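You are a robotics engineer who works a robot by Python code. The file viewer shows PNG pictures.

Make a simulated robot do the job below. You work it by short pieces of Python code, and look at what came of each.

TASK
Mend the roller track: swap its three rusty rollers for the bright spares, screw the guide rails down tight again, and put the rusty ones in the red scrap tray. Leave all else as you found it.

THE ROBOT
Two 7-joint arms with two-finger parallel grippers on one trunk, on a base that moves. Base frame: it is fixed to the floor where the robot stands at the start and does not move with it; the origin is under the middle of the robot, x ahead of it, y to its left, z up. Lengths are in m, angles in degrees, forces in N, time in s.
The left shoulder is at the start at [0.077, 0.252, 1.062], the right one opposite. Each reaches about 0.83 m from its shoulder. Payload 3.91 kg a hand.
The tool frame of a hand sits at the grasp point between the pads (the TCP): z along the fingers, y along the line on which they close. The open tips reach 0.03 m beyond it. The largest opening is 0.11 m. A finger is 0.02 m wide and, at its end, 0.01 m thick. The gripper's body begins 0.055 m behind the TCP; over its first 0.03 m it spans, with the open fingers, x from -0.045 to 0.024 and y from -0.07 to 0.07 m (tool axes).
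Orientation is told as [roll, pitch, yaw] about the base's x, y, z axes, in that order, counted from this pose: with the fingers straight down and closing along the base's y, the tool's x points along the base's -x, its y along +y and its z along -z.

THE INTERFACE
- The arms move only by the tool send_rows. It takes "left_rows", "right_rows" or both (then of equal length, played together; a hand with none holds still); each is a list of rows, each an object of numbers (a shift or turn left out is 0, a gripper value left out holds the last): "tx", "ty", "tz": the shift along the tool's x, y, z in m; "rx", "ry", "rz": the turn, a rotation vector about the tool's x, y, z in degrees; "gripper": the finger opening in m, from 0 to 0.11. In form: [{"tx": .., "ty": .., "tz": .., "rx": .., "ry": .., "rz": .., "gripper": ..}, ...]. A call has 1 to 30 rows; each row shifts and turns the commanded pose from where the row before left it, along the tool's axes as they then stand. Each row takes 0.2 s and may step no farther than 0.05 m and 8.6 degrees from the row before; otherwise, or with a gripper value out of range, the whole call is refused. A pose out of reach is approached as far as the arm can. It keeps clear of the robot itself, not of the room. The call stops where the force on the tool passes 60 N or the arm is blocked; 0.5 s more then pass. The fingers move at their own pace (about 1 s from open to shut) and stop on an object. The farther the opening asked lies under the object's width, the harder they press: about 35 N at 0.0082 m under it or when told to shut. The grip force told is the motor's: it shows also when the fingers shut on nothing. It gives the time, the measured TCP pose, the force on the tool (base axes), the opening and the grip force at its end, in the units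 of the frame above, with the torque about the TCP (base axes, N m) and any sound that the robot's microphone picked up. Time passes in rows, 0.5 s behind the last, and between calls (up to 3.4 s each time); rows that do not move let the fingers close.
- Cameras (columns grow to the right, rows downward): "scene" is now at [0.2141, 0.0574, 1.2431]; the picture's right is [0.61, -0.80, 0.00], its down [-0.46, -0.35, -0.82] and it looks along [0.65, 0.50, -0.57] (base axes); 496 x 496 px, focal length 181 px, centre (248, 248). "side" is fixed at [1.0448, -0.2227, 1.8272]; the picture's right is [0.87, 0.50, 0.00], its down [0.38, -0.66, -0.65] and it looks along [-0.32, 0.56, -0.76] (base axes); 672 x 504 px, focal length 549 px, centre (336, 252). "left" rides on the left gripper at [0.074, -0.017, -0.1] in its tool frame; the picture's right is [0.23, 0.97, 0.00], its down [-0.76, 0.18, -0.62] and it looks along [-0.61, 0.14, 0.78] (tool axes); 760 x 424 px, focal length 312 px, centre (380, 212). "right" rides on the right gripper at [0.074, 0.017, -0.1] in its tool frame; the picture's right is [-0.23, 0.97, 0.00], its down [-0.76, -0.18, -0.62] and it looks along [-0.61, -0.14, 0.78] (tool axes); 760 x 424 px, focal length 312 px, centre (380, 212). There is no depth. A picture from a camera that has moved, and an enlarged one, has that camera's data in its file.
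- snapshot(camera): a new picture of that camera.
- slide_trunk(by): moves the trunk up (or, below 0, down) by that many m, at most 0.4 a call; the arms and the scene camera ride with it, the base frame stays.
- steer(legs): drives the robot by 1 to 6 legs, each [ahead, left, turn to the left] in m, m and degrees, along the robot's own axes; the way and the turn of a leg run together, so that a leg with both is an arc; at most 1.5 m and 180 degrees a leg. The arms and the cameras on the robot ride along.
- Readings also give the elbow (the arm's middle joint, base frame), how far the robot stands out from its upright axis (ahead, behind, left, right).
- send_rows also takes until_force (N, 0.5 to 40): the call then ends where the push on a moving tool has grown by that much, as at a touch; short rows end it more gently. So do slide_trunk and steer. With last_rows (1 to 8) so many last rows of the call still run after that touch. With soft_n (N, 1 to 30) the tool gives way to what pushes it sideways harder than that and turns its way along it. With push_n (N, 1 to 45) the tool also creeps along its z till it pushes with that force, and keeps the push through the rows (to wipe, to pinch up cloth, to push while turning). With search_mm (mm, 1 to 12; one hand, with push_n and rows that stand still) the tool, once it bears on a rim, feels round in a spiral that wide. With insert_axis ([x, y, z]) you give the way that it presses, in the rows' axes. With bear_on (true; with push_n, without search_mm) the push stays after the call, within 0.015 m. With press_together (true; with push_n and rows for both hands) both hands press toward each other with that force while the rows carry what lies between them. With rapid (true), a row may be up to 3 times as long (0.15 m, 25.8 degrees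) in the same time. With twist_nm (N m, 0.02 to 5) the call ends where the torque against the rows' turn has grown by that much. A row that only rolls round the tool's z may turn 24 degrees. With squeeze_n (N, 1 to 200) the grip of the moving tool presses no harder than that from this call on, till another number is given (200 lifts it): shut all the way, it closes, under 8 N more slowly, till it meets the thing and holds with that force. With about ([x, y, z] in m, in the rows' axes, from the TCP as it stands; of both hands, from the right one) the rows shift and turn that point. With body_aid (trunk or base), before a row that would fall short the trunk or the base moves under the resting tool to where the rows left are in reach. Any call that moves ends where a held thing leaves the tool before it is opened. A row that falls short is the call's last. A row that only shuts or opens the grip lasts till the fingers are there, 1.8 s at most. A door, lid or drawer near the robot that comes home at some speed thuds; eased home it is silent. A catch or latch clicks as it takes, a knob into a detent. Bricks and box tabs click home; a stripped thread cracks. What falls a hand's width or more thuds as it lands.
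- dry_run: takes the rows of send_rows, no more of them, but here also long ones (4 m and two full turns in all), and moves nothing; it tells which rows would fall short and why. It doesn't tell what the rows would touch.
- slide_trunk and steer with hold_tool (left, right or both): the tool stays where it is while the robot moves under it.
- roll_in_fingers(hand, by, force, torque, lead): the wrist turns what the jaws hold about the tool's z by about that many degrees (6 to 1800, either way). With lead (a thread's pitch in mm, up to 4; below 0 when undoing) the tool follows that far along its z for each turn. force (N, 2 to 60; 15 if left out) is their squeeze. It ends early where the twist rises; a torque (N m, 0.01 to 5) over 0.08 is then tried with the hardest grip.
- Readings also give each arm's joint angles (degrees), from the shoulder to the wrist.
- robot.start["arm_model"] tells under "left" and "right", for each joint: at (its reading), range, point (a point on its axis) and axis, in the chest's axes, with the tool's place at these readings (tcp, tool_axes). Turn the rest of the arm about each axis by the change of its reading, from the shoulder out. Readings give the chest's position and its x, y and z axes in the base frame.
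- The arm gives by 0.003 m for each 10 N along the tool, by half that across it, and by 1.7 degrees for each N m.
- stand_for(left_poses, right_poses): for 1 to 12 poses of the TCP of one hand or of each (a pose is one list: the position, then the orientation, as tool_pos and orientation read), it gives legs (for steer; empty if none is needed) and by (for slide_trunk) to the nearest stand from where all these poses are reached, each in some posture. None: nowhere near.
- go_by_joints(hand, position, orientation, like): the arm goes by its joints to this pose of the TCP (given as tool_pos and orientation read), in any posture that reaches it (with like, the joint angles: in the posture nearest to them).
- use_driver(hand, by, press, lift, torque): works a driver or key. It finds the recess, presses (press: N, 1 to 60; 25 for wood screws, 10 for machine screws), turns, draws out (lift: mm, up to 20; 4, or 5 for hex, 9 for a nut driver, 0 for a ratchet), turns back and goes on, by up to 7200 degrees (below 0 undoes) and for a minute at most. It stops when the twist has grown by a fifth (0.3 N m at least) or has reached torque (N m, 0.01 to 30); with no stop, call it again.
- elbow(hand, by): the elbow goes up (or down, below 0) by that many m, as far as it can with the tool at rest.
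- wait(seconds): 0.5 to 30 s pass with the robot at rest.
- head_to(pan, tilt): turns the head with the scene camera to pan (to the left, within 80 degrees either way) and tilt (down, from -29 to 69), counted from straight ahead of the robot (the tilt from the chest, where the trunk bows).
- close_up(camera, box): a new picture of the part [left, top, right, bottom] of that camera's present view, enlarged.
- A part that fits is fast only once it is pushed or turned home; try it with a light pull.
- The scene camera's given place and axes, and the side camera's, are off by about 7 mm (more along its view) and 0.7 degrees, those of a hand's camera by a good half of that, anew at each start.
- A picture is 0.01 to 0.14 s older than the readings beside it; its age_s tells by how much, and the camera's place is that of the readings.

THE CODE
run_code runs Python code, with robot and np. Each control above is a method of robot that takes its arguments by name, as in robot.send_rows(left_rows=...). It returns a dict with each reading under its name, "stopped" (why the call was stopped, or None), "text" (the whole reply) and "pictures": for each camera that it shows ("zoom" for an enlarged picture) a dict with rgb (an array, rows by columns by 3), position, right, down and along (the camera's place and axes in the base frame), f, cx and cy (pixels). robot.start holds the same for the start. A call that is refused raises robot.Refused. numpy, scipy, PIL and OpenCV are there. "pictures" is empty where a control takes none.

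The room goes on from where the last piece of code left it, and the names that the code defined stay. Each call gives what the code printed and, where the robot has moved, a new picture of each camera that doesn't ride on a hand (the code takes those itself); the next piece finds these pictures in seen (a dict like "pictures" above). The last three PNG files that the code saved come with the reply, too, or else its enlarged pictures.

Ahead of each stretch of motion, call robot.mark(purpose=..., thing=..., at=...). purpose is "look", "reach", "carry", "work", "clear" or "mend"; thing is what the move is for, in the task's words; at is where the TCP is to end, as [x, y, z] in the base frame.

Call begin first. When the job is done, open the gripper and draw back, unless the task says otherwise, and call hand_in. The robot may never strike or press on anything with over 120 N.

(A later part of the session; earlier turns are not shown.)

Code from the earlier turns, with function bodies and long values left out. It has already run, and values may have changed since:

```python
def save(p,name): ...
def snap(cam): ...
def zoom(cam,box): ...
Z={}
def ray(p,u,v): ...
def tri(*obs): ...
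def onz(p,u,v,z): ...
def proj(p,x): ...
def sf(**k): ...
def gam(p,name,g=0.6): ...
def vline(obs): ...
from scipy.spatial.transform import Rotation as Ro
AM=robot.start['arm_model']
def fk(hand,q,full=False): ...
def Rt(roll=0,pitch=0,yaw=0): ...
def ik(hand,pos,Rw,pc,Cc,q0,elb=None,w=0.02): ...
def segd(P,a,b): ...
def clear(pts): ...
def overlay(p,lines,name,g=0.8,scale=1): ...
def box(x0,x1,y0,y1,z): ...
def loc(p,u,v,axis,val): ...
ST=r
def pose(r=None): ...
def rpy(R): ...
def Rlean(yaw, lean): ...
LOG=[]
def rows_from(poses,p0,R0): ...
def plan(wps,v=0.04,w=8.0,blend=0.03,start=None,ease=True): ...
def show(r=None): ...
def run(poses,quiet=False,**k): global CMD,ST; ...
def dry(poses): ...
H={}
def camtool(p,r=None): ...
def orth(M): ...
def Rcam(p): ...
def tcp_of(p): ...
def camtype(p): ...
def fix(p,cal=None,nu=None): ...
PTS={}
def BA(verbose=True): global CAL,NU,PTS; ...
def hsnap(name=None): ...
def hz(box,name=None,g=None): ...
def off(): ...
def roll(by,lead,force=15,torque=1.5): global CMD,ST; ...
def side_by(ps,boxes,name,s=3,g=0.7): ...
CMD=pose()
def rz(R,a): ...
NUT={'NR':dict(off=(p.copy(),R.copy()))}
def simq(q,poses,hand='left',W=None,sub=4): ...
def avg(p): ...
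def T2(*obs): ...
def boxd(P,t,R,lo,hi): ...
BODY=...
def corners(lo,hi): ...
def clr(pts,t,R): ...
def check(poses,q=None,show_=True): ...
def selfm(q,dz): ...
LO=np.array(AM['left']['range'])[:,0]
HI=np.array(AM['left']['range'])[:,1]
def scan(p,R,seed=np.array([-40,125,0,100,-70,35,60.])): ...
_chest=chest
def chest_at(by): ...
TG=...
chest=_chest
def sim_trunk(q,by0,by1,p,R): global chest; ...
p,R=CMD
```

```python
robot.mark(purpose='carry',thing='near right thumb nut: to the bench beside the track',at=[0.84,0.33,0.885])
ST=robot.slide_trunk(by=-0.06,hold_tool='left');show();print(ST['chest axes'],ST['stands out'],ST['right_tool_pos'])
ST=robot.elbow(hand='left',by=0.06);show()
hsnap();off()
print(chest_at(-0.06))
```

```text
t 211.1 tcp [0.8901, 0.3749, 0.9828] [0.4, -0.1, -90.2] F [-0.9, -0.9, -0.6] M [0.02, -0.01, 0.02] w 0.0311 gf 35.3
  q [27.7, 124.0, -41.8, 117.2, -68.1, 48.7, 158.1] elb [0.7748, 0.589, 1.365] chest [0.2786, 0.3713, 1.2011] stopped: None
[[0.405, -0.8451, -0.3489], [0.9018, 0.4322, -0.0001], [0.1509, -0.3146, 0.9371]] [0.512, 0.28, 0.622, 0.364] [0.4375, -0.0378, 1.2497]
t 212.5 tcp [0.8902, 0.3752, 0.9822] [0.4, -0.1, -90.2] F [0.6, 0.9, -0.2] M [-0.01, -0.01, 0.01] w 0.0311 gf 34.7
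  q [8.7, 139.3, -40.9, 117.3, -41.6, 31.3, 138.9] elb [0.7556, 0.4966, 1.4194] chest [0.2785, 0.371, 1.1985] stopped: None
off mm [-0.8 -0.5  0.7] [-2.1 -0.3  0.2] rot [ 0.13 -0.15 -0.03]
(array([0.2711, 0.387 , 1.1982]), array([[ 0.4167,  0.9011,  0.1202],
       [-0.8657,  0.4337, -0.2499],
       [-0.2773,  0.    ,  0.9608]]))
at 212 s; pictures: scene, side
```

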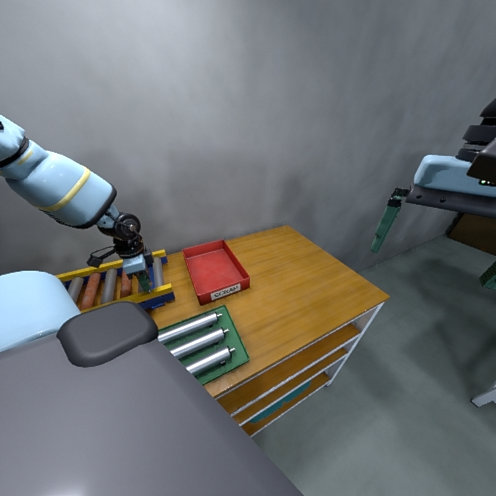

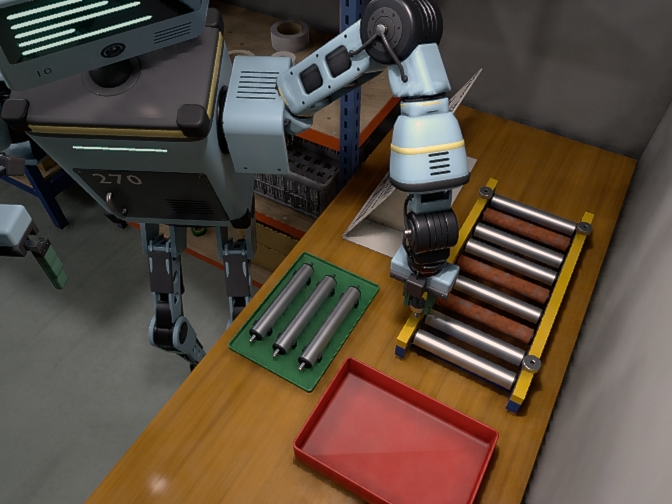

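```python
print(chest()[0]+chest()[1]@np.array([0.02,0.252,0]))
seed=np.array([-20,120,-10,70,-40,45,0.])
for n,p,R in [('railN',[0.893,0.567,0.944],Rt(yaw=90)),('railN15',[0.893,0.56,0.944],Rlean(90,-15)),('railF',[1.121,0.564,0.944],Rt(yaw=90)),('railF15',[1.121,0.556,0.944],Rlean(90,-15)),
 ('railT',[0.88,0.10,0.95],Rt(yaw=90)),('railT15',[0.88,0.093,0.95],Rlean(90,-15)),('railT15b',[0.84,0.093,0.95],Rlean(90,-15)),('railA15',[0.798,0.263,0.896],Rlean(90,-15)),('railB15',[0.846,0.50,0.896],Rlean(90,-15)),
 ('FRv',[1.1185,0.372,0.955],Rt(yaw=90)),('NL',[0.896,0.76,0.955],Rt(yaw=180)),('FL',[1.114,0.753,0.955],Rlean(205,30)),('r8',[1.008,0.732,0.915],Rt(yaw=180)),
 ('sp1',[0.619,0.307,0.888],Rt(yaw=90)),('sp1l',[0.625,0.307,0.888],Rt(pitch=20)@Ro.from_euler('z',-90,degrees=True).as_matrix()),('sp2',[0.678,0.302,0.888],Rt(yaw=90)),('sp3',[0.738,0.30,0.888],Rt(yaw=90)),('scrap.09',[0.95,0.09,0.89],Rt(yaw=180)),('gap',[1.02,0.272,0.888],Rt(yaw=180))]:
    print(n,scan(p,R,seed))
```

```text
[0.5138 0.463  1.1913]
railN n61 q[ 32. 134. -80. 115. -43.  28. -69.] elb[0.74 0.61 1.4 ] clr 0.035 margin 13
railN15 n48 q[ 20. 133. -67. 117. -65.  33. -40.] elb[0.76 0.56 1.4 ] clr 0.036 margin 14
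railF n63 q[ 23.  97. -39.  43. -58.  72. -81.] elb[0.82 0.59 1.21] clr 0.035 margin 41
railF15 n62 q[-11. 102. -15.  46. -62.  71. -71.] elb[0.83 0.55 1.23] clr 0.049 margin 44
railT n38 q[-46. 128.  45.  83. -72.  66.  -4.] elb[0.83 0.38 1.26] clr 0.128 margin 19
railT15 n26 q[-54. 136.  51.  70. -71.  83.  -7.] elb[0.82 0.33 1.24] clr 0.151 margin 11
railT15b n26 q[-54. 135.  54.  78. -73.  83.   1.] elb[0.82 0.33 1.24] clr 0.148 margin 12
railA15 n39 q[-36. 114.  28. 115. -87.  71.  15.] elb[0.84 0.47 1.25] clr 0.082 margin 29
railB15 n40 q[-11. 139. -51. 125. -65.  14. -23.] elb[0.79 0.44 1.38] clr 0.035 margin 8
FRv n77 q[-36. 117.   2.  46. -35.  66. -68.] elb[0.84 0.46 1.25] clr 0.083 margin 30
NL n56 q[-38. 121. -92.  93.  74.  65. -84.] elb[0.84 0.48 1.27] clr 0.037 margin 26
FL n91 q[ 19. 113. -90.  63.   7.  20.  -6.] elb[0.8  0.6  1.29] clr 0.075 margin 34
r8 n70 q[  2. 112. -90.  66.  25.  49. -43.] elb[0.82 0.57 1.29] clr 0.067 margin 35
sp1 no ik 0.036
sp1l n30 q[-27. 106.  12. 142. -94.  48.  29.] elb[0.84 0.52 1.23] clr 0.038 margin 2
sp2 no ik 0.004
sp3 n25 q[ -11.  106.   -1.  135. -105.   57.   29.] elb[0.83 0.54 1.25] clr 0.040 margin 9
scrap.09 n27 q[-56. 137.  34.  60. -53.  58.  66.] elb[0.82 0.33 1.23] clr 0.147 margin 10
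gap n55 q[-37. 118.  12.  72. -54.  52.  51.] elb[0.84 0.45 1.25] clr 0.090 margin 29
at 212 s; pictures: none, as the robot has not moved
```

```python
CMD=(CMD[0]+np.array([-0.0009,-0.0007,0.0007]),Rt(0.3,0,-90.2))
SLOT={'NR':(0.846,0.335),'FR':(0.803,0.335),'NL':(0.803,0.28),'FL':(0.846,0.28)}
x,y=SLOT['NR']
pl=plan([([x,y,0.972],Rt(yaw=195)),([x,y,0.893],Rt(yaw=180))],blend=0.02)
check(pl)
robot.mark(purpose='carry',thing='near right thumb nut: to the bench beside the track',at=[x,y,0.885])
run(pl)
def down(dist,force=4,step=0.004,d=(0,0,-1),**k):
    p,R=CMD;n=max(1,int(np.ceil(dist/step)))
    return run([(p+np.array(d)*dist*(i+1)/n,R,None) for i in range(n)],until_force=force,**k)
down(0.016)
hsnap('a.png');off()
```

```text
n 14 clear arm/hand-card,post,wall [0.081 0.092 0.231 0.248] at [13  0  9  0] err 0.0 q [ -2. 123. -25. 120. -80.  32.  88.] elb [0.811 0.503 1.34 ] J7 88.0 137.0
t 215.6 tcp [0.8459, 0.3358, 0.8934] [0.2, -0.4, -179.8] F [0.0, -0.2, -0.1] M [-0.02, 0.03, 0.0] w 0.0311 gf 35.0
  q [-0.4, 122.0, -25.9, 120.2, -80.3, 33.8, 88.0] elb [0.8132, 0.5113, 1.3359] chest [0.2799, 0.3695, 1.197] stopped: None
   ["left joints allow a turn about the tool's z of: [260.0, -140.0]"]
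t 216.9 tcp [0.8453, 0.3348, 0.8826] [0.0, 0.0, -179.8] F [-0.3, 0.6, 0.6] M [-0.01, 0.01, -0.02] w 0.0311 gf 35.1
  q [-2.9, 121.3, -24.8, 119.9, -82.6, 33.0, 90.1] elb [0.8145, 0.5069, 1.3287] chest [0.2796, 0.3693, 1.1969] stopped: stopped in row 4 (left hand): the force on the tool changed by as much as was asked; the commanded pose now lies on the row's line, as far along as the tool got
   ["left joints allow a turn about the tool's z of: [260.0, -150.0]", "stopped in row 4 (left hand): the force on the tool changed by as much as was asked; the commanded pose now lies on the row's line, as far along as the tool got"]
off mm [0. 0. 0.] [-1.2  0.7  1.2] rot [0.01 0.07 0.01]
at 217 s; pictures: scene, side, a.png
```

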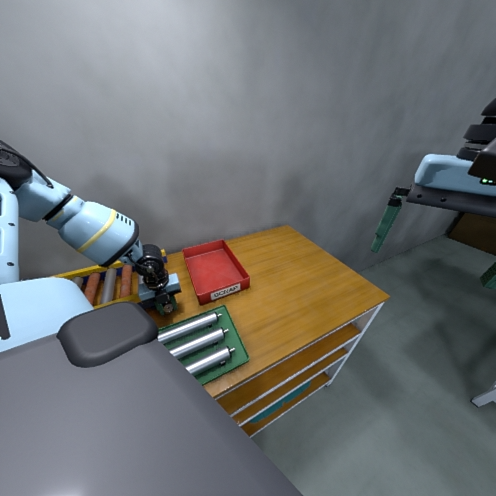

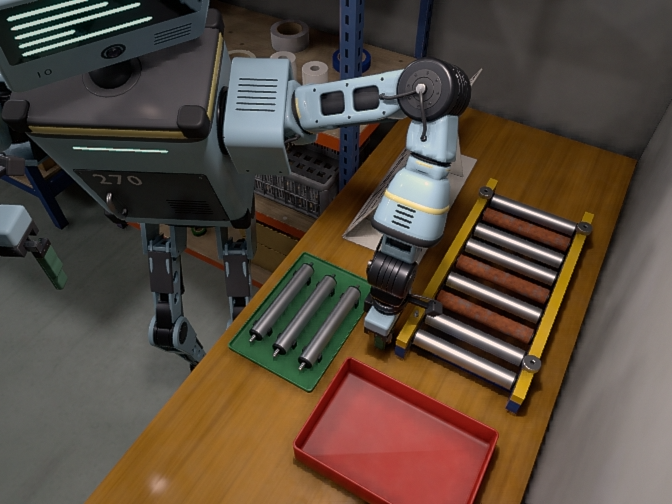

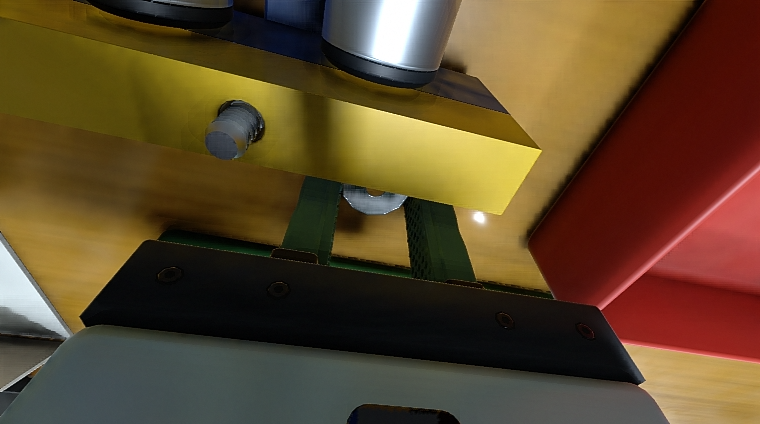

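```python
H['stud']=hz([170,70,310,180],'b.png',0.8)
CMD=(np.array([0.846,0.335,0.8832]),Rt(yaw=180))
NUT['NR']['park']=(CMD[0].copy(),CMD[1].copy())
BODY[2]=(np.array([0.03,-0.034,-0.13]),np.array([0.098,-0.005,-0.092]))
FR=PTS['FR']
p,R=CMD
pl=[(p,R,0.044)]+plan([([p[0],p[1],0.965],Rt(yaw=165)),([0.98,0.355,1.0],Rt(yaw=80)),([FR[0],FR[1],0.985],Rt(yaw=-5))],blend=0.04)
q=check(pl)
for y0,y1 in [(-11,109)]:
    check([(np.array([FR[0],FR[1],0.955]),Rt(yaw=a),None) for a in np.linspace(y0,y1,6)],q)
print(dry(pl))
```

```text
n 26 clear arm/hand-card,post,wall [0.045 0.162 0.215 0.018] at [19  3 11 25] err 0.0 q [ -31.  109.   21.   47.  -58.   75. -156.] elb [0.843 0.496 1.24 ] J7 -156.0 90.0
n 6 clear arm/hand-card,post,wall [0.059 0.282 0.242 0.012] at [0 0 0 5] err 0.0 q [-35. 113.   9.  46. -43.  68. -46.] elb [0.845 0.476 1.242] J7 -163.0 -46.0
every row is in reach
at 217 s; pictures: scene, side, b.png
```

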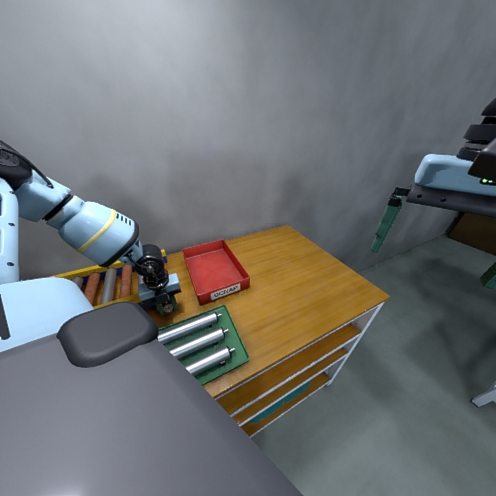

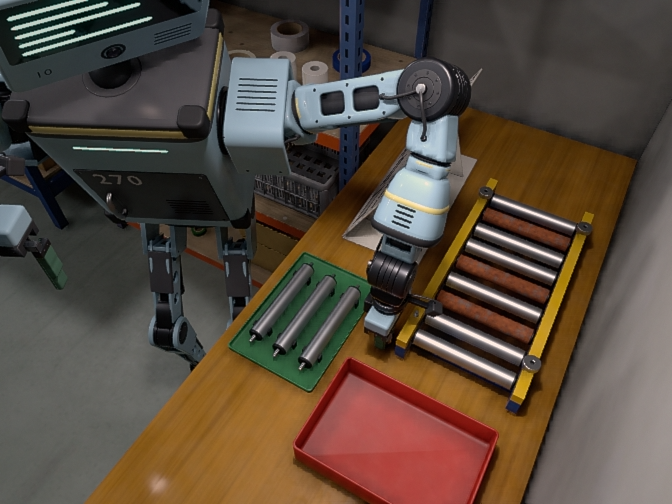

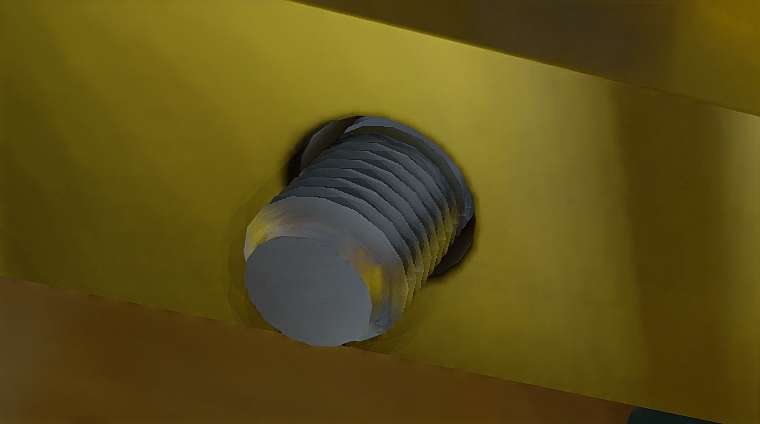

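```python
robot.mark(purpose='reach',thing='far right thumb nut of the guide rail',at=[FR[0],FR[1],0.955])
run(pl)
hsnap('a.png');off();H['fr1']=hz([290,80,470,220],'b.png',0.7)
print(proj(fix(H['fr1']),FR))
```

```text
t 222.8 tcp [1.1181, 0.3704, 0.9826] [0.1, 0.2, -5.2] F [-0.2, -0.5, -0.1] M [0.02, -0.01, 0.0] w 0.0441 gf 0.1
  q [-33.0, 109.5, 20.9, 46.3, -56.9, 74.8, -156.5] elb [0.8466, 0.4937, 1.2394] chest [0.2797, 0.3693, 1.197] stopped: None
   ["left joints allow a turn about the tool's z of: [10.0, -350.0]"]
off mm [-0.4 -1.3 -2.4] [ 0.4 -0.4 -0.9] rot [ 0.09  0.28 -0.09]
[369.1357 236.6247]
at 223 s; pictures: scene, side, a.png, b.png
```

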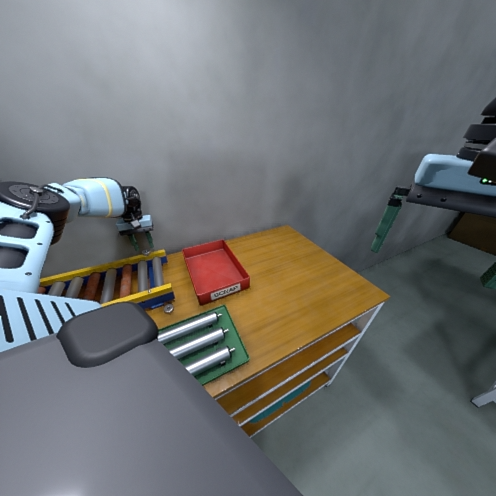

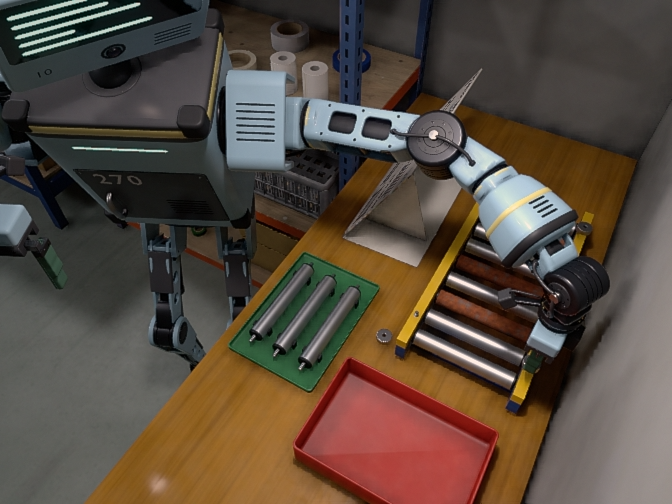

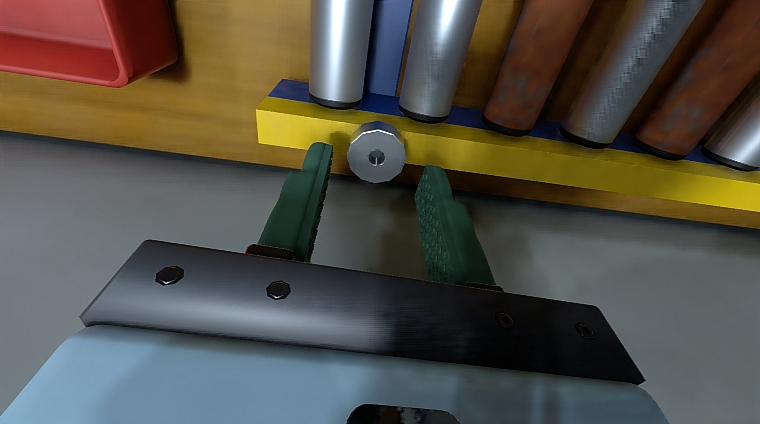

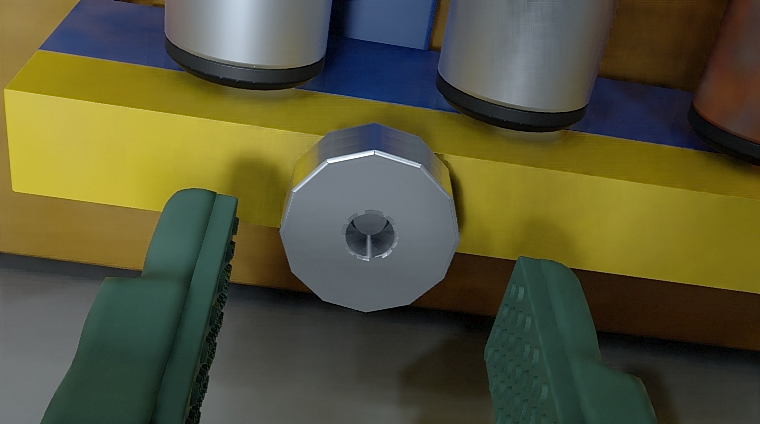

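```python
CMD=(CMD[0]+np.array([0,-0.0005,-0.001]),CMD[1])
def vert_az(p,c,vs,z):
    q=fix(p);C=onz(q,*c,z);a=[]
    for v in vs:
        d=onz(q,*v,z)-C;a.append(np.degrees(np.arctan2(d[1],d[0])))
    return C,np.degrees(np.angle(np.exp(1j*np.radians(a)*12).mean()))/12
C,va=vert_az(H['fr1'],(371,235),[(279,232),(459,240),(374,151),(367,311),(326,161),(420,166)],FR[2]);print(C,va)
# pads lie on flats when yaw+90 = va+15 (mod 30)
y0=((va+15-90)+11)%30-11;print(y0)
```

```text
[1.1182 0.372  0.9398] 5.156540662348701
-9.843459337651296
at 223 s; pictures: none, as the robot has not moved
```

```python
def raw(rows,quiet=False,**k):
    global ST,CMD
    r=robot.send_rows(left_rows=rows,**k);ST=r;LOG.append({a:b for a,b in r.items() if a!='pictures'})
    if r['stopped']: CMD=pose(r)
    else:
        p,R=CMD
        for w in rows:
            p=p+R@np.array([w.get(a,0) for a in ('tx','ty','tz')]);R=R@Ro.from_rotvec([w.get(a,0) for a in ('rx','ry','rz')],degrees=True).as_matrix()
        CMD=(p,R)
    if not quiet: show(r)
    return r
P0=np.array([1.1183,0.3719,0.9555])
pl=plan([(P0,Rt(yaw=-10),0.042)],v=0.015)
run(pl+[(P0,Rt(yaw=-10),0.0),(P0,Rt(yaw=-10),None)],squeeze_n=200)
hsnap();H['fr2']=hz([290,110,470,250])
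robot.mark(purpose='work',thing='far right thumb nut: unscrew',at=[1.1183,0.3719,0.96])
raw([dict(rz=-3),dict(rz=-5),dict(rz=-6),dict(rz=-6)],twist_nm=1.5)
hsnap();H['fr3']=hz([290,110,470,250])
side_by([H['fr2'],H['fr3']],[(200,60,560,360)]*2,'a.png',2,0.6)
```

```text
t 224.8 tcp [1.1192, 0.3712, 0.9562] [0.0, 0.3, -10.2] F [-2.4, -2.2, 0.2] M [0.02, 0.05, -0.04] w 0.0298 gf 35.0
  q [-38.7, 109.5, 22.5, 45.8, -54.4, 71.5, -162.5] elb [0.8459, 0.4863, 1.2272] chest [0.2796, 0.3691, 1.197] stopped: None
   ["left joints allow a turn about the tool's z of: [10.0, -360.0]"]
t 225.9 tcp [1.1191, 0.371, 0.9562] [0.1, -0.1, 9.9] F [0.4, 0.2, 2.2] M [0.04, 0.01, -0.03] w 0.0297 gf 34.7
  q [-37.5, 110.1, 19.8, 46.3, -53.0, 70.5, -142.5] elb [0.8477, 0.4847, 1.2329] chest [0.2795, 0.3695, 1.197] stopped: None
   ["left joints allow a turn about the tool's z of: [30.0, -340.0]"]
at 226 s; pictures: scene, side, a.png
```

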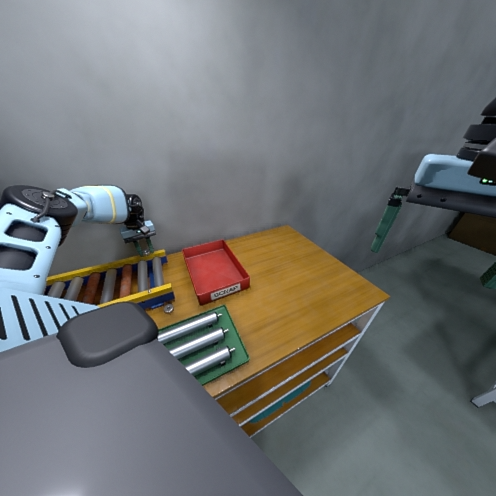

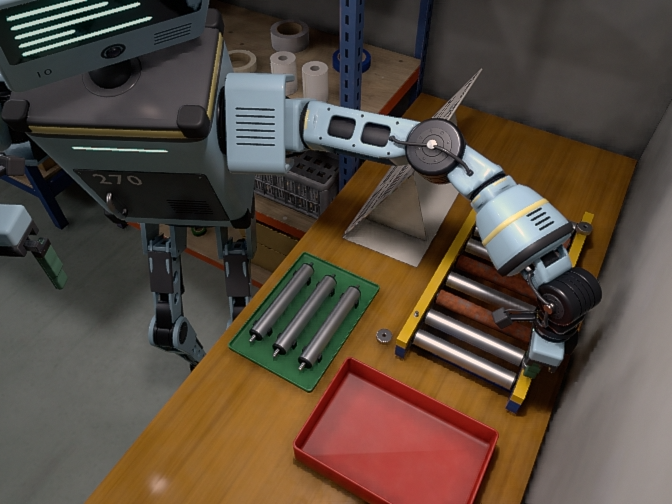

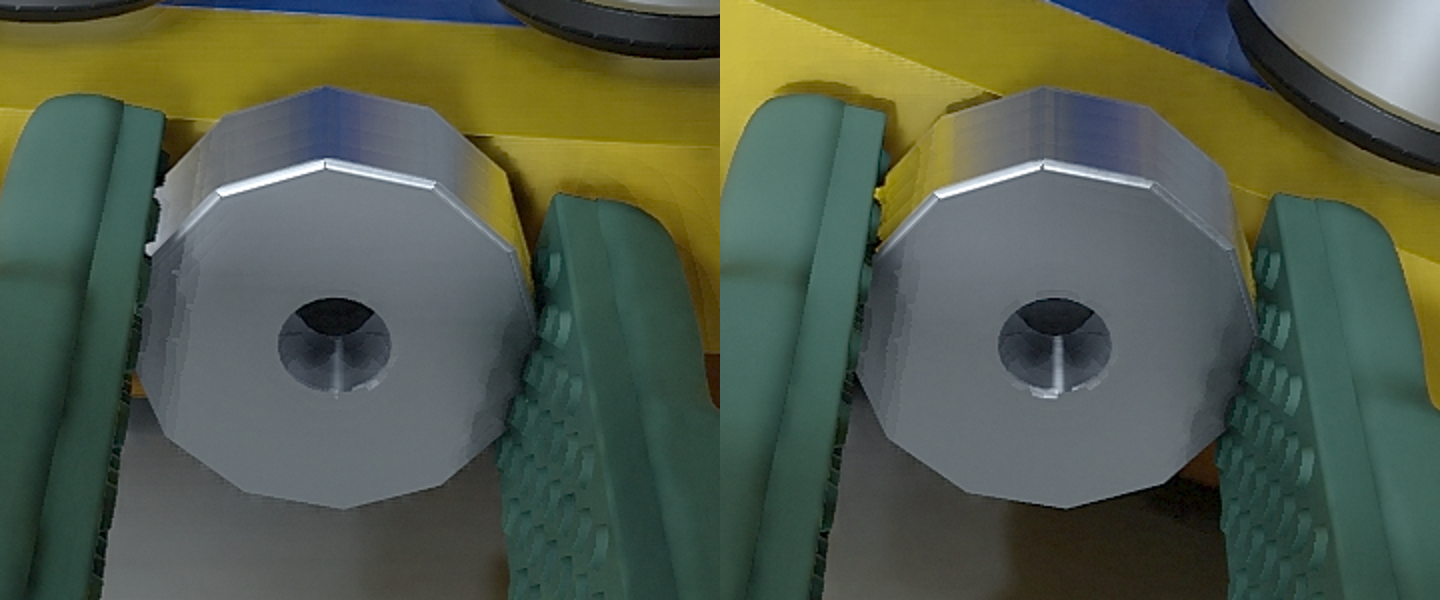

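```python
def cyc(sign,dz,back=(8,24,24,24,24,16),fwd=(20,24,24,24,22,6),op=0.039,pre=0.0):
    # sign -1: undo.  dz: rise of the tool in the return stroke
    rows=[dict(gripper=op),dict(rz=-sign*back[0],tz=-dz)]+[dict(rz=-sign*a) for a in back[1:]]+[dict(),dict(gripper=0.0)]
    return rows+[dict(rz=sign*a) for a in fwd]
raw([dict(rz=-a) for a in (20,24,24,24,8)])
tot=120
for i in range(5):
    r=raw(cyc(-1,0.00042)+cyc(-1,0.00042),quiet=(i not in (0,4)));tot+=240
    print(tot,r['left_ft_force'],r['left_moment'],r['left_width'],r['left_elbow'],r['stopped'])
    if r['stopped'] or abs(r['left_moment'][2])>0.15 or np.linalg.norm(r['left_ft_force'])>15 or r['left_elbow'][2]<1.215: break
hsnap('a.png');off();H['fr4']=hz([290,110,470,250],'b.png',0.6)
```

```text
t 227.2 tcp [1.1197, 0.3708, 0.9565] [0.0, 0.0, 110.1] F [0.0, -2.4, 2.6] M [0.01, -0.02, 0.0] w 0.0298 gf 34.8
  q [-35.2, 114.3, 6.8, 45.8, -40.7, 67.2, -46.1] elb [0.8418, 0.4716, 1.2436] chest [0.2777, 0.3695, 1.1988] stopped: None
   ["left joints allow a turn about the tool's z of: [130.0, -240.0]"]
t 234.9 tcp [1.1196, 0.371, 0.9565] [-0.1, 0.1, 109.8] F [0.4, -1.2, 1.4] M [0.05, -0.05, -0.03] w 0.0289 gf 35.1
  q [-38.3, 113.3, 11.6, 45.3, -43.9, 67.6, -45.4] elb [0.8432, 0.4762, 1.2436] chest [0.2782, 0.3718, 1.2031] stopped: None
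   ["left joints allow a turn about the tool's z of: [130.0, -240.0]"]
360 [0.4, -1.2, 1.4] [0.05, -0.05, -0.03] 0.0289 [0.8432, 0.4762, 1.2436] None
600 [-0.3, 0.0, -0.6] [-0.09, 0.02, -0.06] 0.0303 [0.8463, 0.4743, 1.2443] None
840 [0.1, -1.4, 0.7] [-0.02, -0.02, 0.01] 0.0308 [0.8422, 0.4772, 1.2417] None
1080 [2.6, -1.5, 0.9] [0.03, 0.05, -0.01] 0.029 [0.844, 0.4715, 1.2445] None
t 266.1 tcp [1.1182, 0.3727, 0.9597] [-0.2, 0.0, 110.1] F [0.0, -0.4, 2.4] M [0.0, 0.01, -0.02] w 0.0308 gf 34.5
  q [-43.3, 113.4, 15.2, 43.7, -44.4, 67.8, -45.1] elb [0.8435, 0.4723, 1.2465] chest [0.2744, 0.3758, 1.2113] stopped: None
   ["left joints allow a turn about the tool's z of: [130.0, -230.0]"]
1320 [0.0, -0.4, 2.4] [0.0, 0.01, -0.02] 0.0308 [0.8435, 0.4723, 1.2465] None
off mm [-0.1  0.8  0. ] [-0.3  0.2  1. ] rot [ 0.04 -0.22  0.09]
at 266 s; pictures: scene, side, a.png, b.png
```

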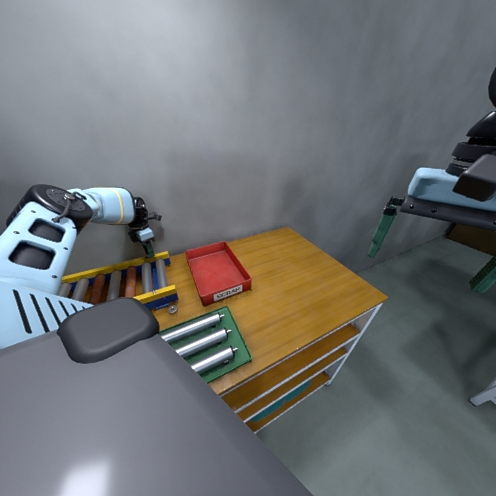

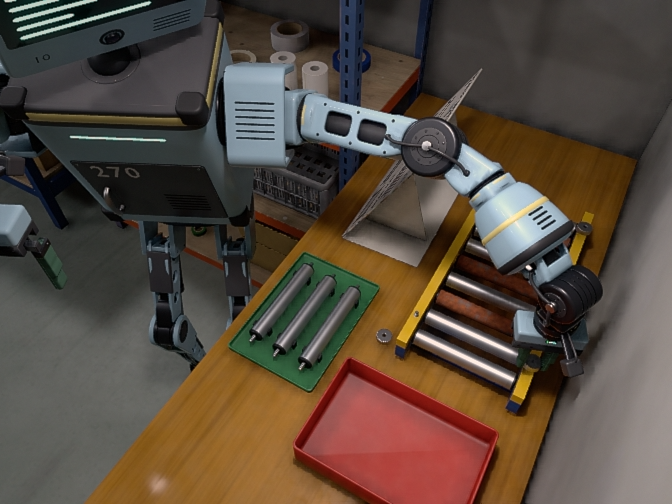

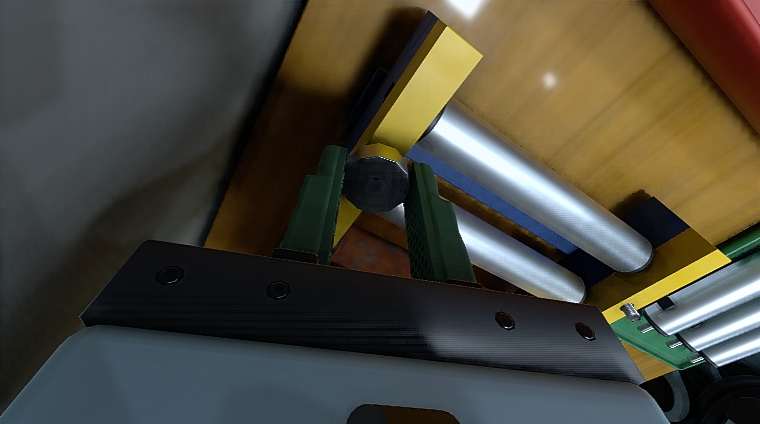

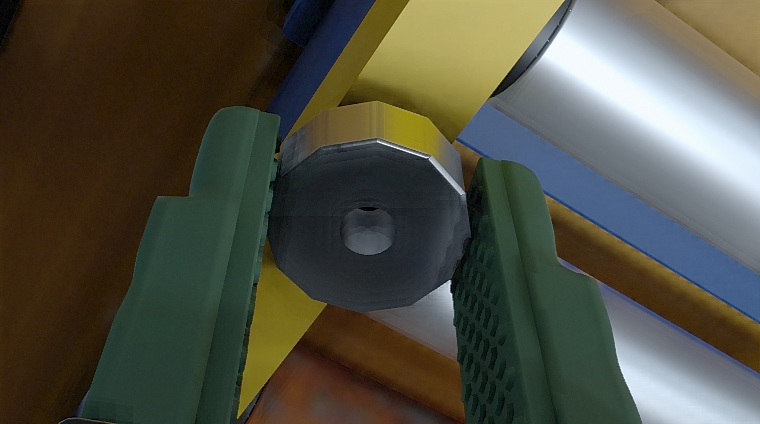

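```python
def meanF(): return np.array(ST.get('left_mean force',ST['left_ft_force']))
def pullcyc(first,back=(8,24,24,24,24,16),fwd=(24,24,24,24,16),pull=0.002):
    rows=[dict(gripper=0.039),dict(rz=back[0],tz=-0.00042+(0 if first else pull))]+[dict(rz=a) for a in back[1:]]+[dict(),dict(gripper=0.0)]
    return rows+[dict(rz=-8,tz=-pull)]+[dict(rz=-a) for a in fwd]+[dict(),dict(),dict()]
for i in range(3):
    r=raw(pullcyc(i==0));tot+=120
    print(tot,meanF())
    if r['stopped'] or meanF()[2]>-2.2: break
hsnap();off();H['fr5']=hz([290,110,470,250],'b.png',0.6)
```

```text
t 270.5 tcp [1.1184, 0.3717, 0.961] [-0.3, 0.0, 110.3] F [2.8, -1.3, 1.0] M [-0.01, 0.04, -0.07] w 0.0289 gf 34.8
  q [-41.8, 112.7, 15.8, 44.5, -46.4, 68.3, -44.2] elb [0.845, 0.4773, 1.2436] chest [0.2769, 0.3749, 1.2101] stopped: None
   ["left joints allow a turn about the tool's z of: [130.0, -230.0]"]
1440 [ 2.83 -1.93  0.2 ]
off mm [ 0.1 -0.2 -1.1] [-0.3  0.8 -0.7] rot [-0.03 -0.12  0.29]
at 271 s; pictures: scene, side, b.png
```

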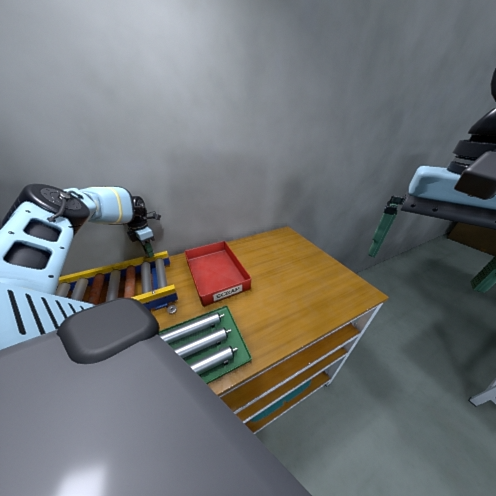

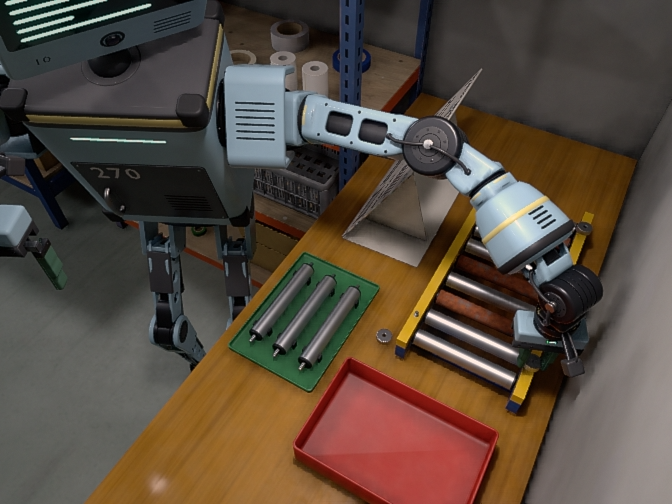

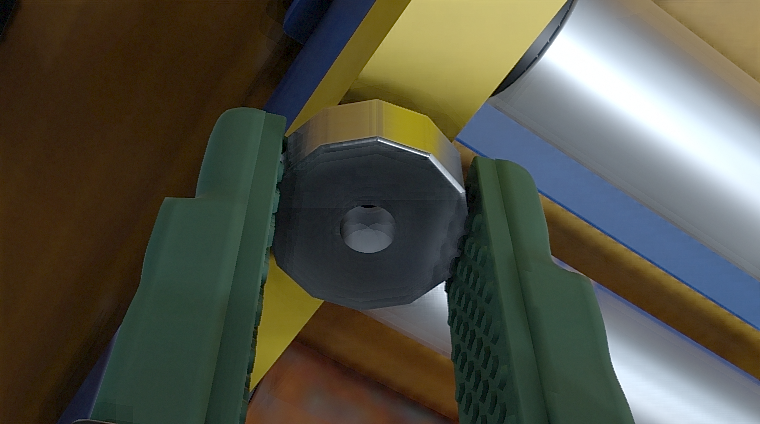

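```python
p,R=CMD
r=run([(p+[0,0,0.002*k],R,None) for k in range(1,5)],until_force=6)
hsnap();off();H['fr6']=hz([290,110,470,250],'b.png',0.6)
```

```text
t 271.6 tcp [1.1184, 0.3718, 0.961] [0.0, 0.0, 110.6] F [3.2, -2.8, -3.1] M [0.07, 0.01, -0.04] w 0.0289 gf 35.2
  q [-41.6, 112.6, 15.7, 44.6, -46.4, 68.2, -43.9] elb [0.845, 0.4773, 1.2436] chest [0.2771, 0.3749, 1.2101] stopped: stopped in row 3 (left hand): the force on the tool changed by as much as was asked; the commanded pose now lies on the row's line, as far along as the tool got
   ["left joints allow a turn about the tool's z of: [130.0, -230.0]", "stopped in row 3 (left hand): the force on the tool changed by as much as was asked; the commanded pose now lies on the row's line, as far along as the tool got"]
off mm [0. 0. 0.] [-0.8  0.1  0.4] rot [-0.08 -0.32 -0.05]
at 272 s; pictures: scene, side, b.png
```

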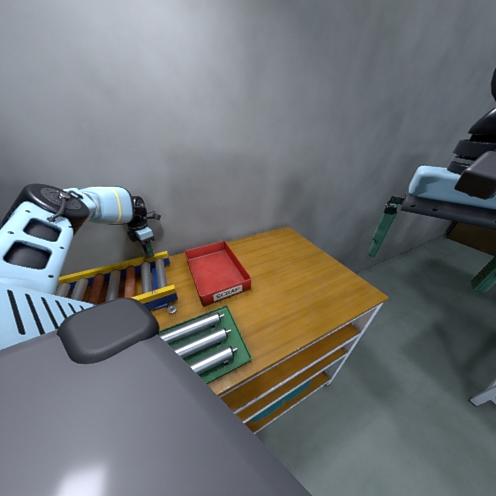

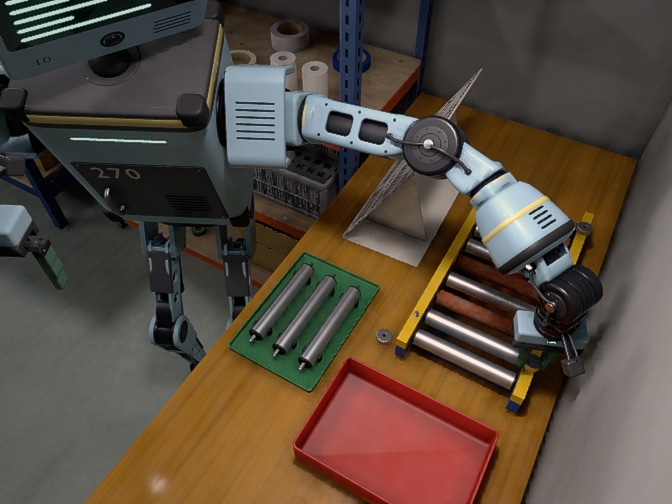

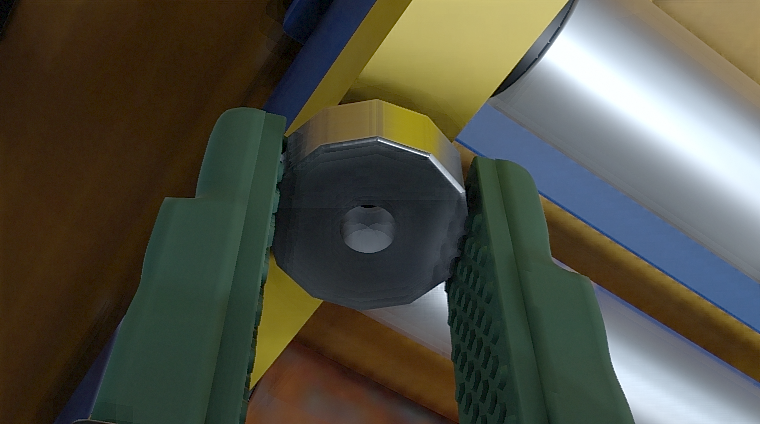

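```python
CMD=(np.array([1.1183,0.3719,0.9618]),Rt(yaw=110))
rows=pullcyc(True,pull=0.003);rows[1]['tz']=0.0015
r=raw(rows);tot+=120;print(tot,meanF())
hsnap();off();H['fr7']=hz([290,110,470,250],'b.png',0.6)
```

```text
t 276.4 tcp [1.1171, 0.3744, 0.9627] [-0.4, 0.2, 109.9] F [3.6, -0.3, -1.6] M [-0.01, -0.05, -0.12] w 0.0307 gf 34.2
  q [-41.6, 111.6, 18.3, 45.3, -49.5, 68.7, -43.4] elb [0.842, 0.4832, 1.2431] chest [0.2769, 0.3762, 1.2116] stopped: None
   ["left joints allow a turn about the tool's z of: [130.0, -230.0]"]
1560 [ 3.44 -0.34 -1.81]
off mm [-1.2  2.5 -0.6] [-1.   1.2 -0.8] rot [-0.08 -0.48  0.  ]
at 276 s; pictures: scene, side, b.png
```

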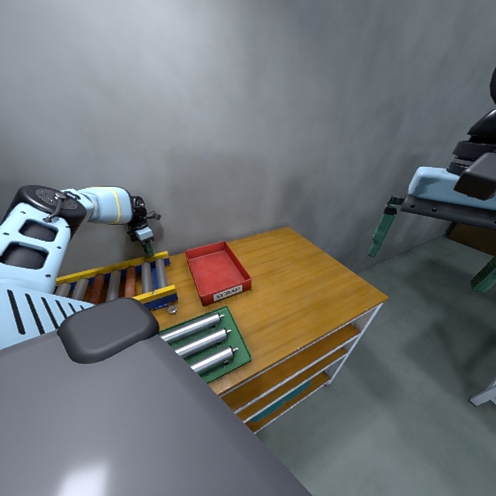

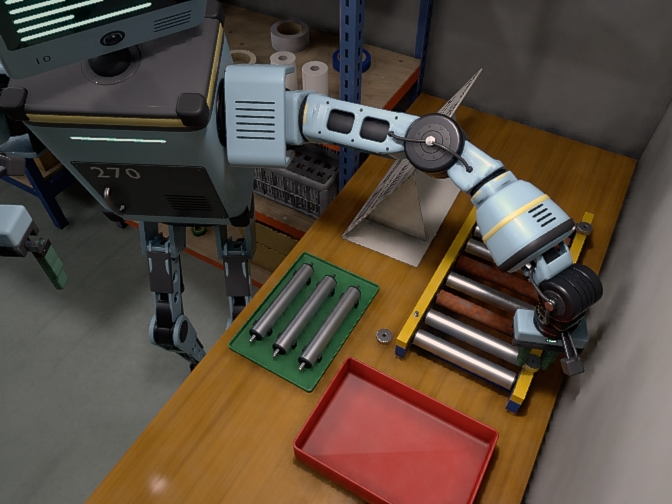

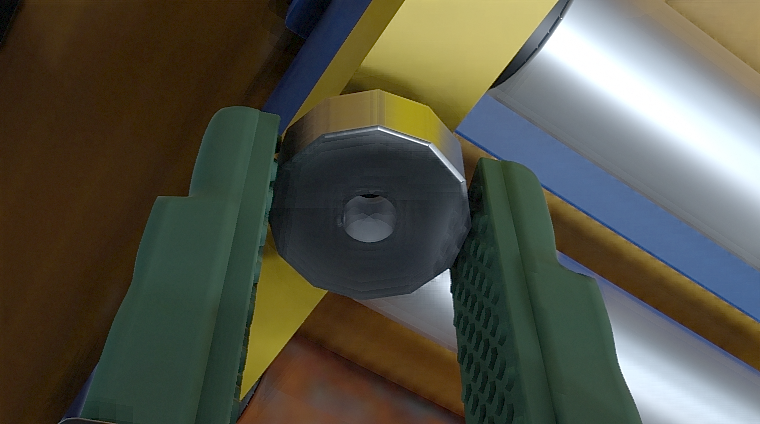

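```python
CMD=(CMD[0]+np.array([-0.0013,0.0015,0]),CMD[1])
P1=np.array([1.1183,0.3719,0.959])
p,R=CMD
run([(p,R,0.039),(P1,Rt(yaw=102),None),(P1,Rt(yaw=95),None),(P1,Rt(yaw=95),None),(P1,Rt(yaw=95),0.0),(P1,Rt(yaw=89),None),(P1,Rt(yaw=83),None),(P1+[0,0,0.001],Rt(yaw=83),None),(P1+[0,0,0.0025],Rt(yaw=85),None)]+[(P1+[0,0,0.003],Rt(yaw=a),None) for a in (89,93,97,101,101,101,101)])
print(meanF())
hsnap();off();H['fr8']=hz([290,110,470,250],'b.png',0.6)
```

```text
t 280.4 tcp [1.1185, 0.3702, 0.9624] [0.0, 0.0, 100.9] F [0.2, -1.0, -0.6] M [-0.04, -0.01, 0.02] w 0.0307 gf 34.9
  q [-44.0, 112.4, 19.5, 43.1, -47.8, 69.6, -53.5] elb [0.8447, 0.4786, 1.2419] chest [0.2764, 0.3762, 1.2116] stopped: None
   ["left joints allow a turn about the tool's z of: [120.0, -240.0]"]
[-0.16 -0.85 -0.98]
off mm [ 0.2 -1.7  0.4] [ 0.1 -1.1  1.5] rot [-0.1   0.09 -0.15]
at 280 s; pictures: scene, side, b.png
```

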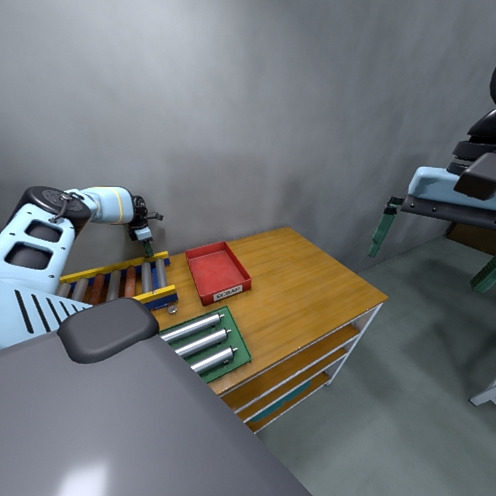

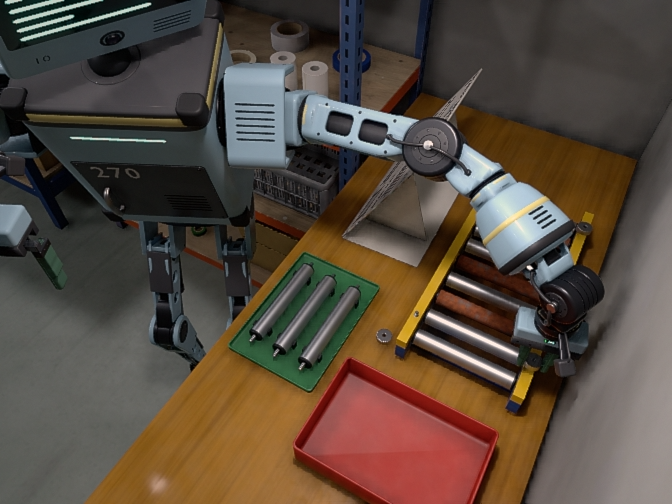

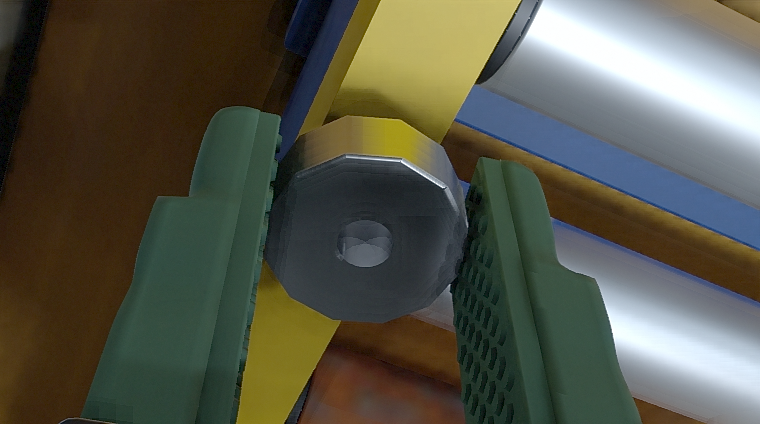

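```python
x,y=SLOT['FR']
robot.mark(purpose='carry',thing='far right thumb nut: to the bench beside the track',at=[x,y,0.883])
CMD=(CMD[0]+np.array([0,-0.0008,0.0005]),CMD[1])
p,R=CMD;NUT['FR']=dict(off=(p.copy(),R.copy()))
r=run([(p+[0,0,0.005*k],R,None) for k in range(1,4)],until_force=8,quiet=True);print(r['stopped'])
if not r['stopped']:
    pl=plan([([1.10,0.37,0.995],Rt(yaw=101)),([0.95,0.345,1.0],Rt(yaw=140)),([x,y,0.985],Rt(yaw=175)),([x,y,0.892],Rt(yaw=180))],blend=0.04)
    check(pl)
```

```text
None
n 14 clear arm/hand-card,post,wall [0.068 0.146 0.213 0.028] at [13 10  6  0] err 0.0 q [ -5. 119. -22. 127. -94.  37. 104.] elb [0.817 0.518 1.33 ] J7 -48.0 104.0
at 282 s; pictures: scene, side
```

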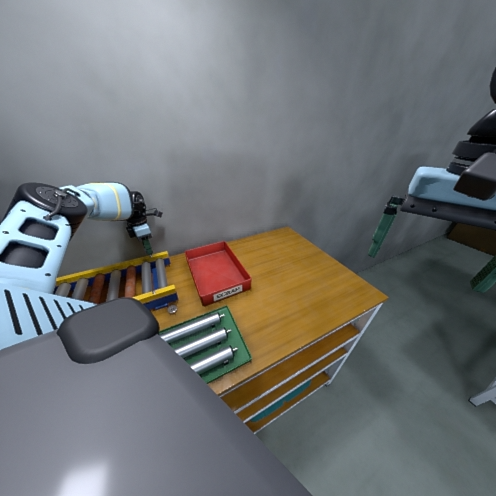

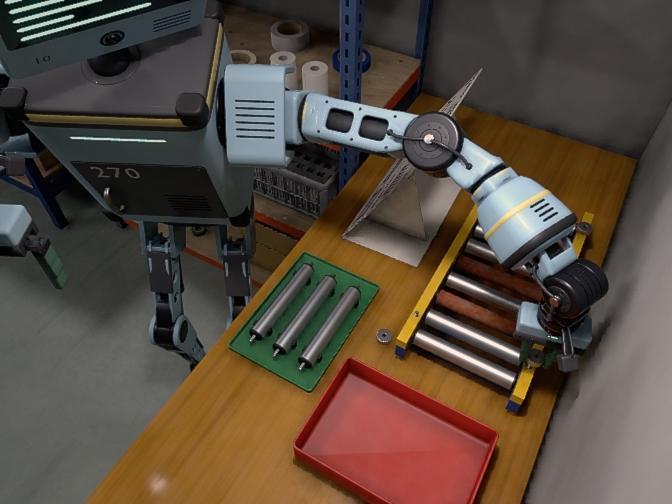

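```python
pl=plan([([1.10,0.37,0.995],Rt(yaw=101)),([0.95,0.345,1.0],Rt(yaw=140)),([x,y,0.985],Rt(yaw=175)),([x,y,0.892],Rt(yaw=180))],blend=0.04,v=0.035)
run(pl)
down(0.016)
hsnap('a.png');off()
```

```text
t 285.0 tcp [0.8042, 0.3363, 0.8947] [-0.3, -0.2, 179.7] F [-0.2, 0.4, -0.5] M [0.01, 0.03, 0.01] w 0.0307 gf 34.6
  q [-8.9, 125.4, -22.2, 126.5, -90.7, 29.5, 103.0] elb [0.8102, 0.4896, 1.3539] chest [0.2771, 0.3754, 1.2107] stopped: None
   ["left joints allow a turn about the tool's z of: [270.0, -70.0]"]
t 286.4 tcp [0.8039, 0.3339, 0.8822] [-0.2, -0.1, -179.9] F [0.1, 0.2, 0.0] M [0.0, 0.01, -0.01] w 0.0307 gf 35.4
  q [-13.2, 124.3, -19.9, 125.3, -93.7, 29.0, 106.0] elb [0.8151, 0.482, 1.3409] chest [0.2764, 0.3761, 1.2132] stopped: stopped in row 4 (left hand): the force on the tool changed by as much as was asked; the commanded pose now lies on the row's line, as far along as the tool got
   ["left joints allow a turn about the tool's z of: [280.0, -70.0]", "stopped in row 4 (left hand): the force on the tool changed by as much as was asked; the commanded pose now lies on the row's line, as far along as the tool got"]
off mm [0. 0. 0.] [-1.5  0.2  0.4] rot [ 0.04 -0.1  -0.07]
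at 286 s; pictures: scene, side, a.png
```

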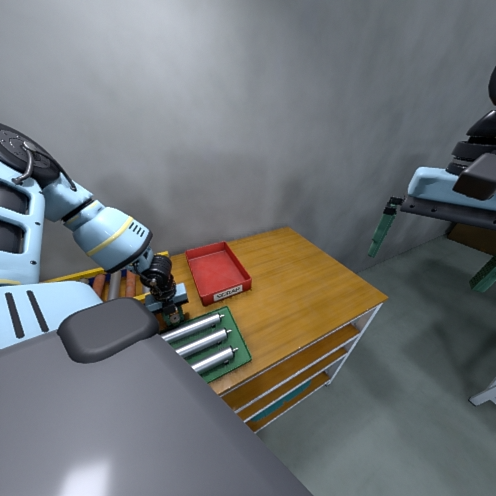

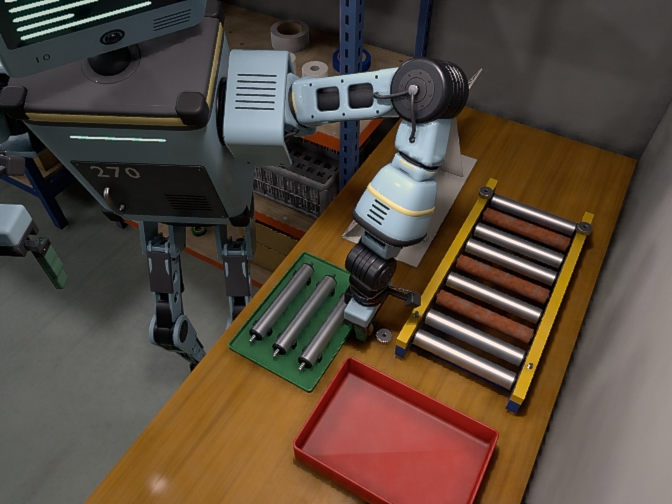

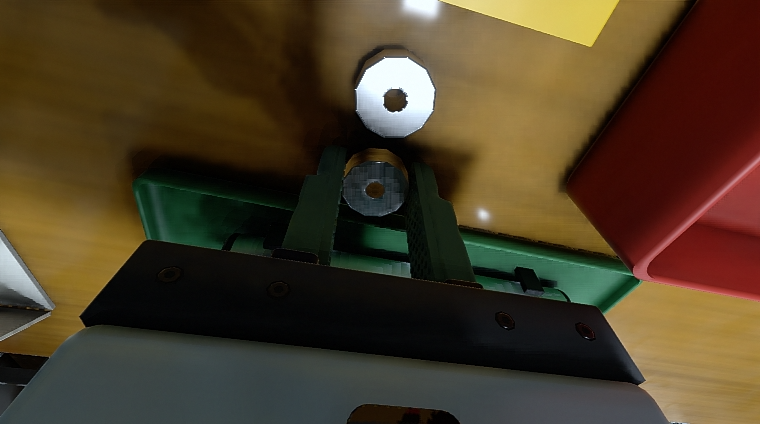

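```python
CMD=(np.array([0.8033,0.3345,0.8824]),Rt(yaw=180))
NUT['FR']['park']=(CMD[0].copy(),CMD[1].copy())
NL=onz(fix(Z['s3']),101,160,0.9396);print('NL',NL,'FL',PTS['FL'],onz(fix(Z['s3']),577,331,0.9396))
p,R=CMD
for via in ([0.92,0.45,1.06],[0.95,0.5,1.08],[0.92,0.5,1.12]):
    pl=[(p,R,0.044)]+plan([([p[0],p[1],0.98],Rt(yaw=178)),(via,Rt(yaw=165)),([0.92,NL[1]-0.02,1.05],Rt(yaw=130)),([NL[0],NL[1],0.99],Rt(yaw=110))],blend=0.05)
    q=check(pl)
    check([(np.array([NL[0],NL[1],0.955]),Rt(yaw=a),None) for a in np.linspace(110,290,10)],q)
```

```text
NL [0.896  0.7599 0.9396] FL [1.1244 0.7567 0.94  ] [1.1245 0.7573 0.9396]
n 19 clear arm/hand-card,post,wall [0.033 0.054 0.031 0.172] at [18 18 18  9] err 0.0 q [  80.  143. -102.   93.  -66.   61.  -64.] elb [0.621 0.763 1.32 ] J7 -64.0 107.0
n 10 clear arm/hand-card,post,wall [0.006 0.058 0.039 0.197] at [0 9 0 3] err 0.0 q [  47.  131. -110.   92.  -23.   36.   90.] elb [0.709 0.678 1.376] J7 -63.0 90.0
n 20 clear arm/hand-card,post,wall [0.032 0.054 0.03  0.146] at [19 19 19 10] err 0.0 q [  80.  143. -102.   93.  -66.   61.  -63.] elb [0.62  0.764 1.319] J7 -63.0 107.0
n 10 clear arm/hand-card,post,wall [0.006 0.058 0.038 0.197] at [0 9 0 3] err 0.0 q [  48.  132. -110.   92.  -24.   37.   91.] elb [0.707 0.68  1.376] J7 -63.0 91.0
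n 20 clear arm/hand-card,post,wall [0.029 0.054 0.025 0.172] at [19 19 19 10] err 0.0 q [  83.  143. -101.   93.  -69.   63.  -62.] elb [0.616 0.768 1.309] J7 -62.0 107.0
n 10 clear arm/hand-card,post,wall [0.003 0.058 0.032 0.197] at [0 9 0 3] err 0.0 q [  53.  133. -110.   92.  -32.   38.   96.] elb [0.696 0.694 1.37 ] J7 -62.0 96.0
at 286 s; pictures: none, as the robot has not moved
```

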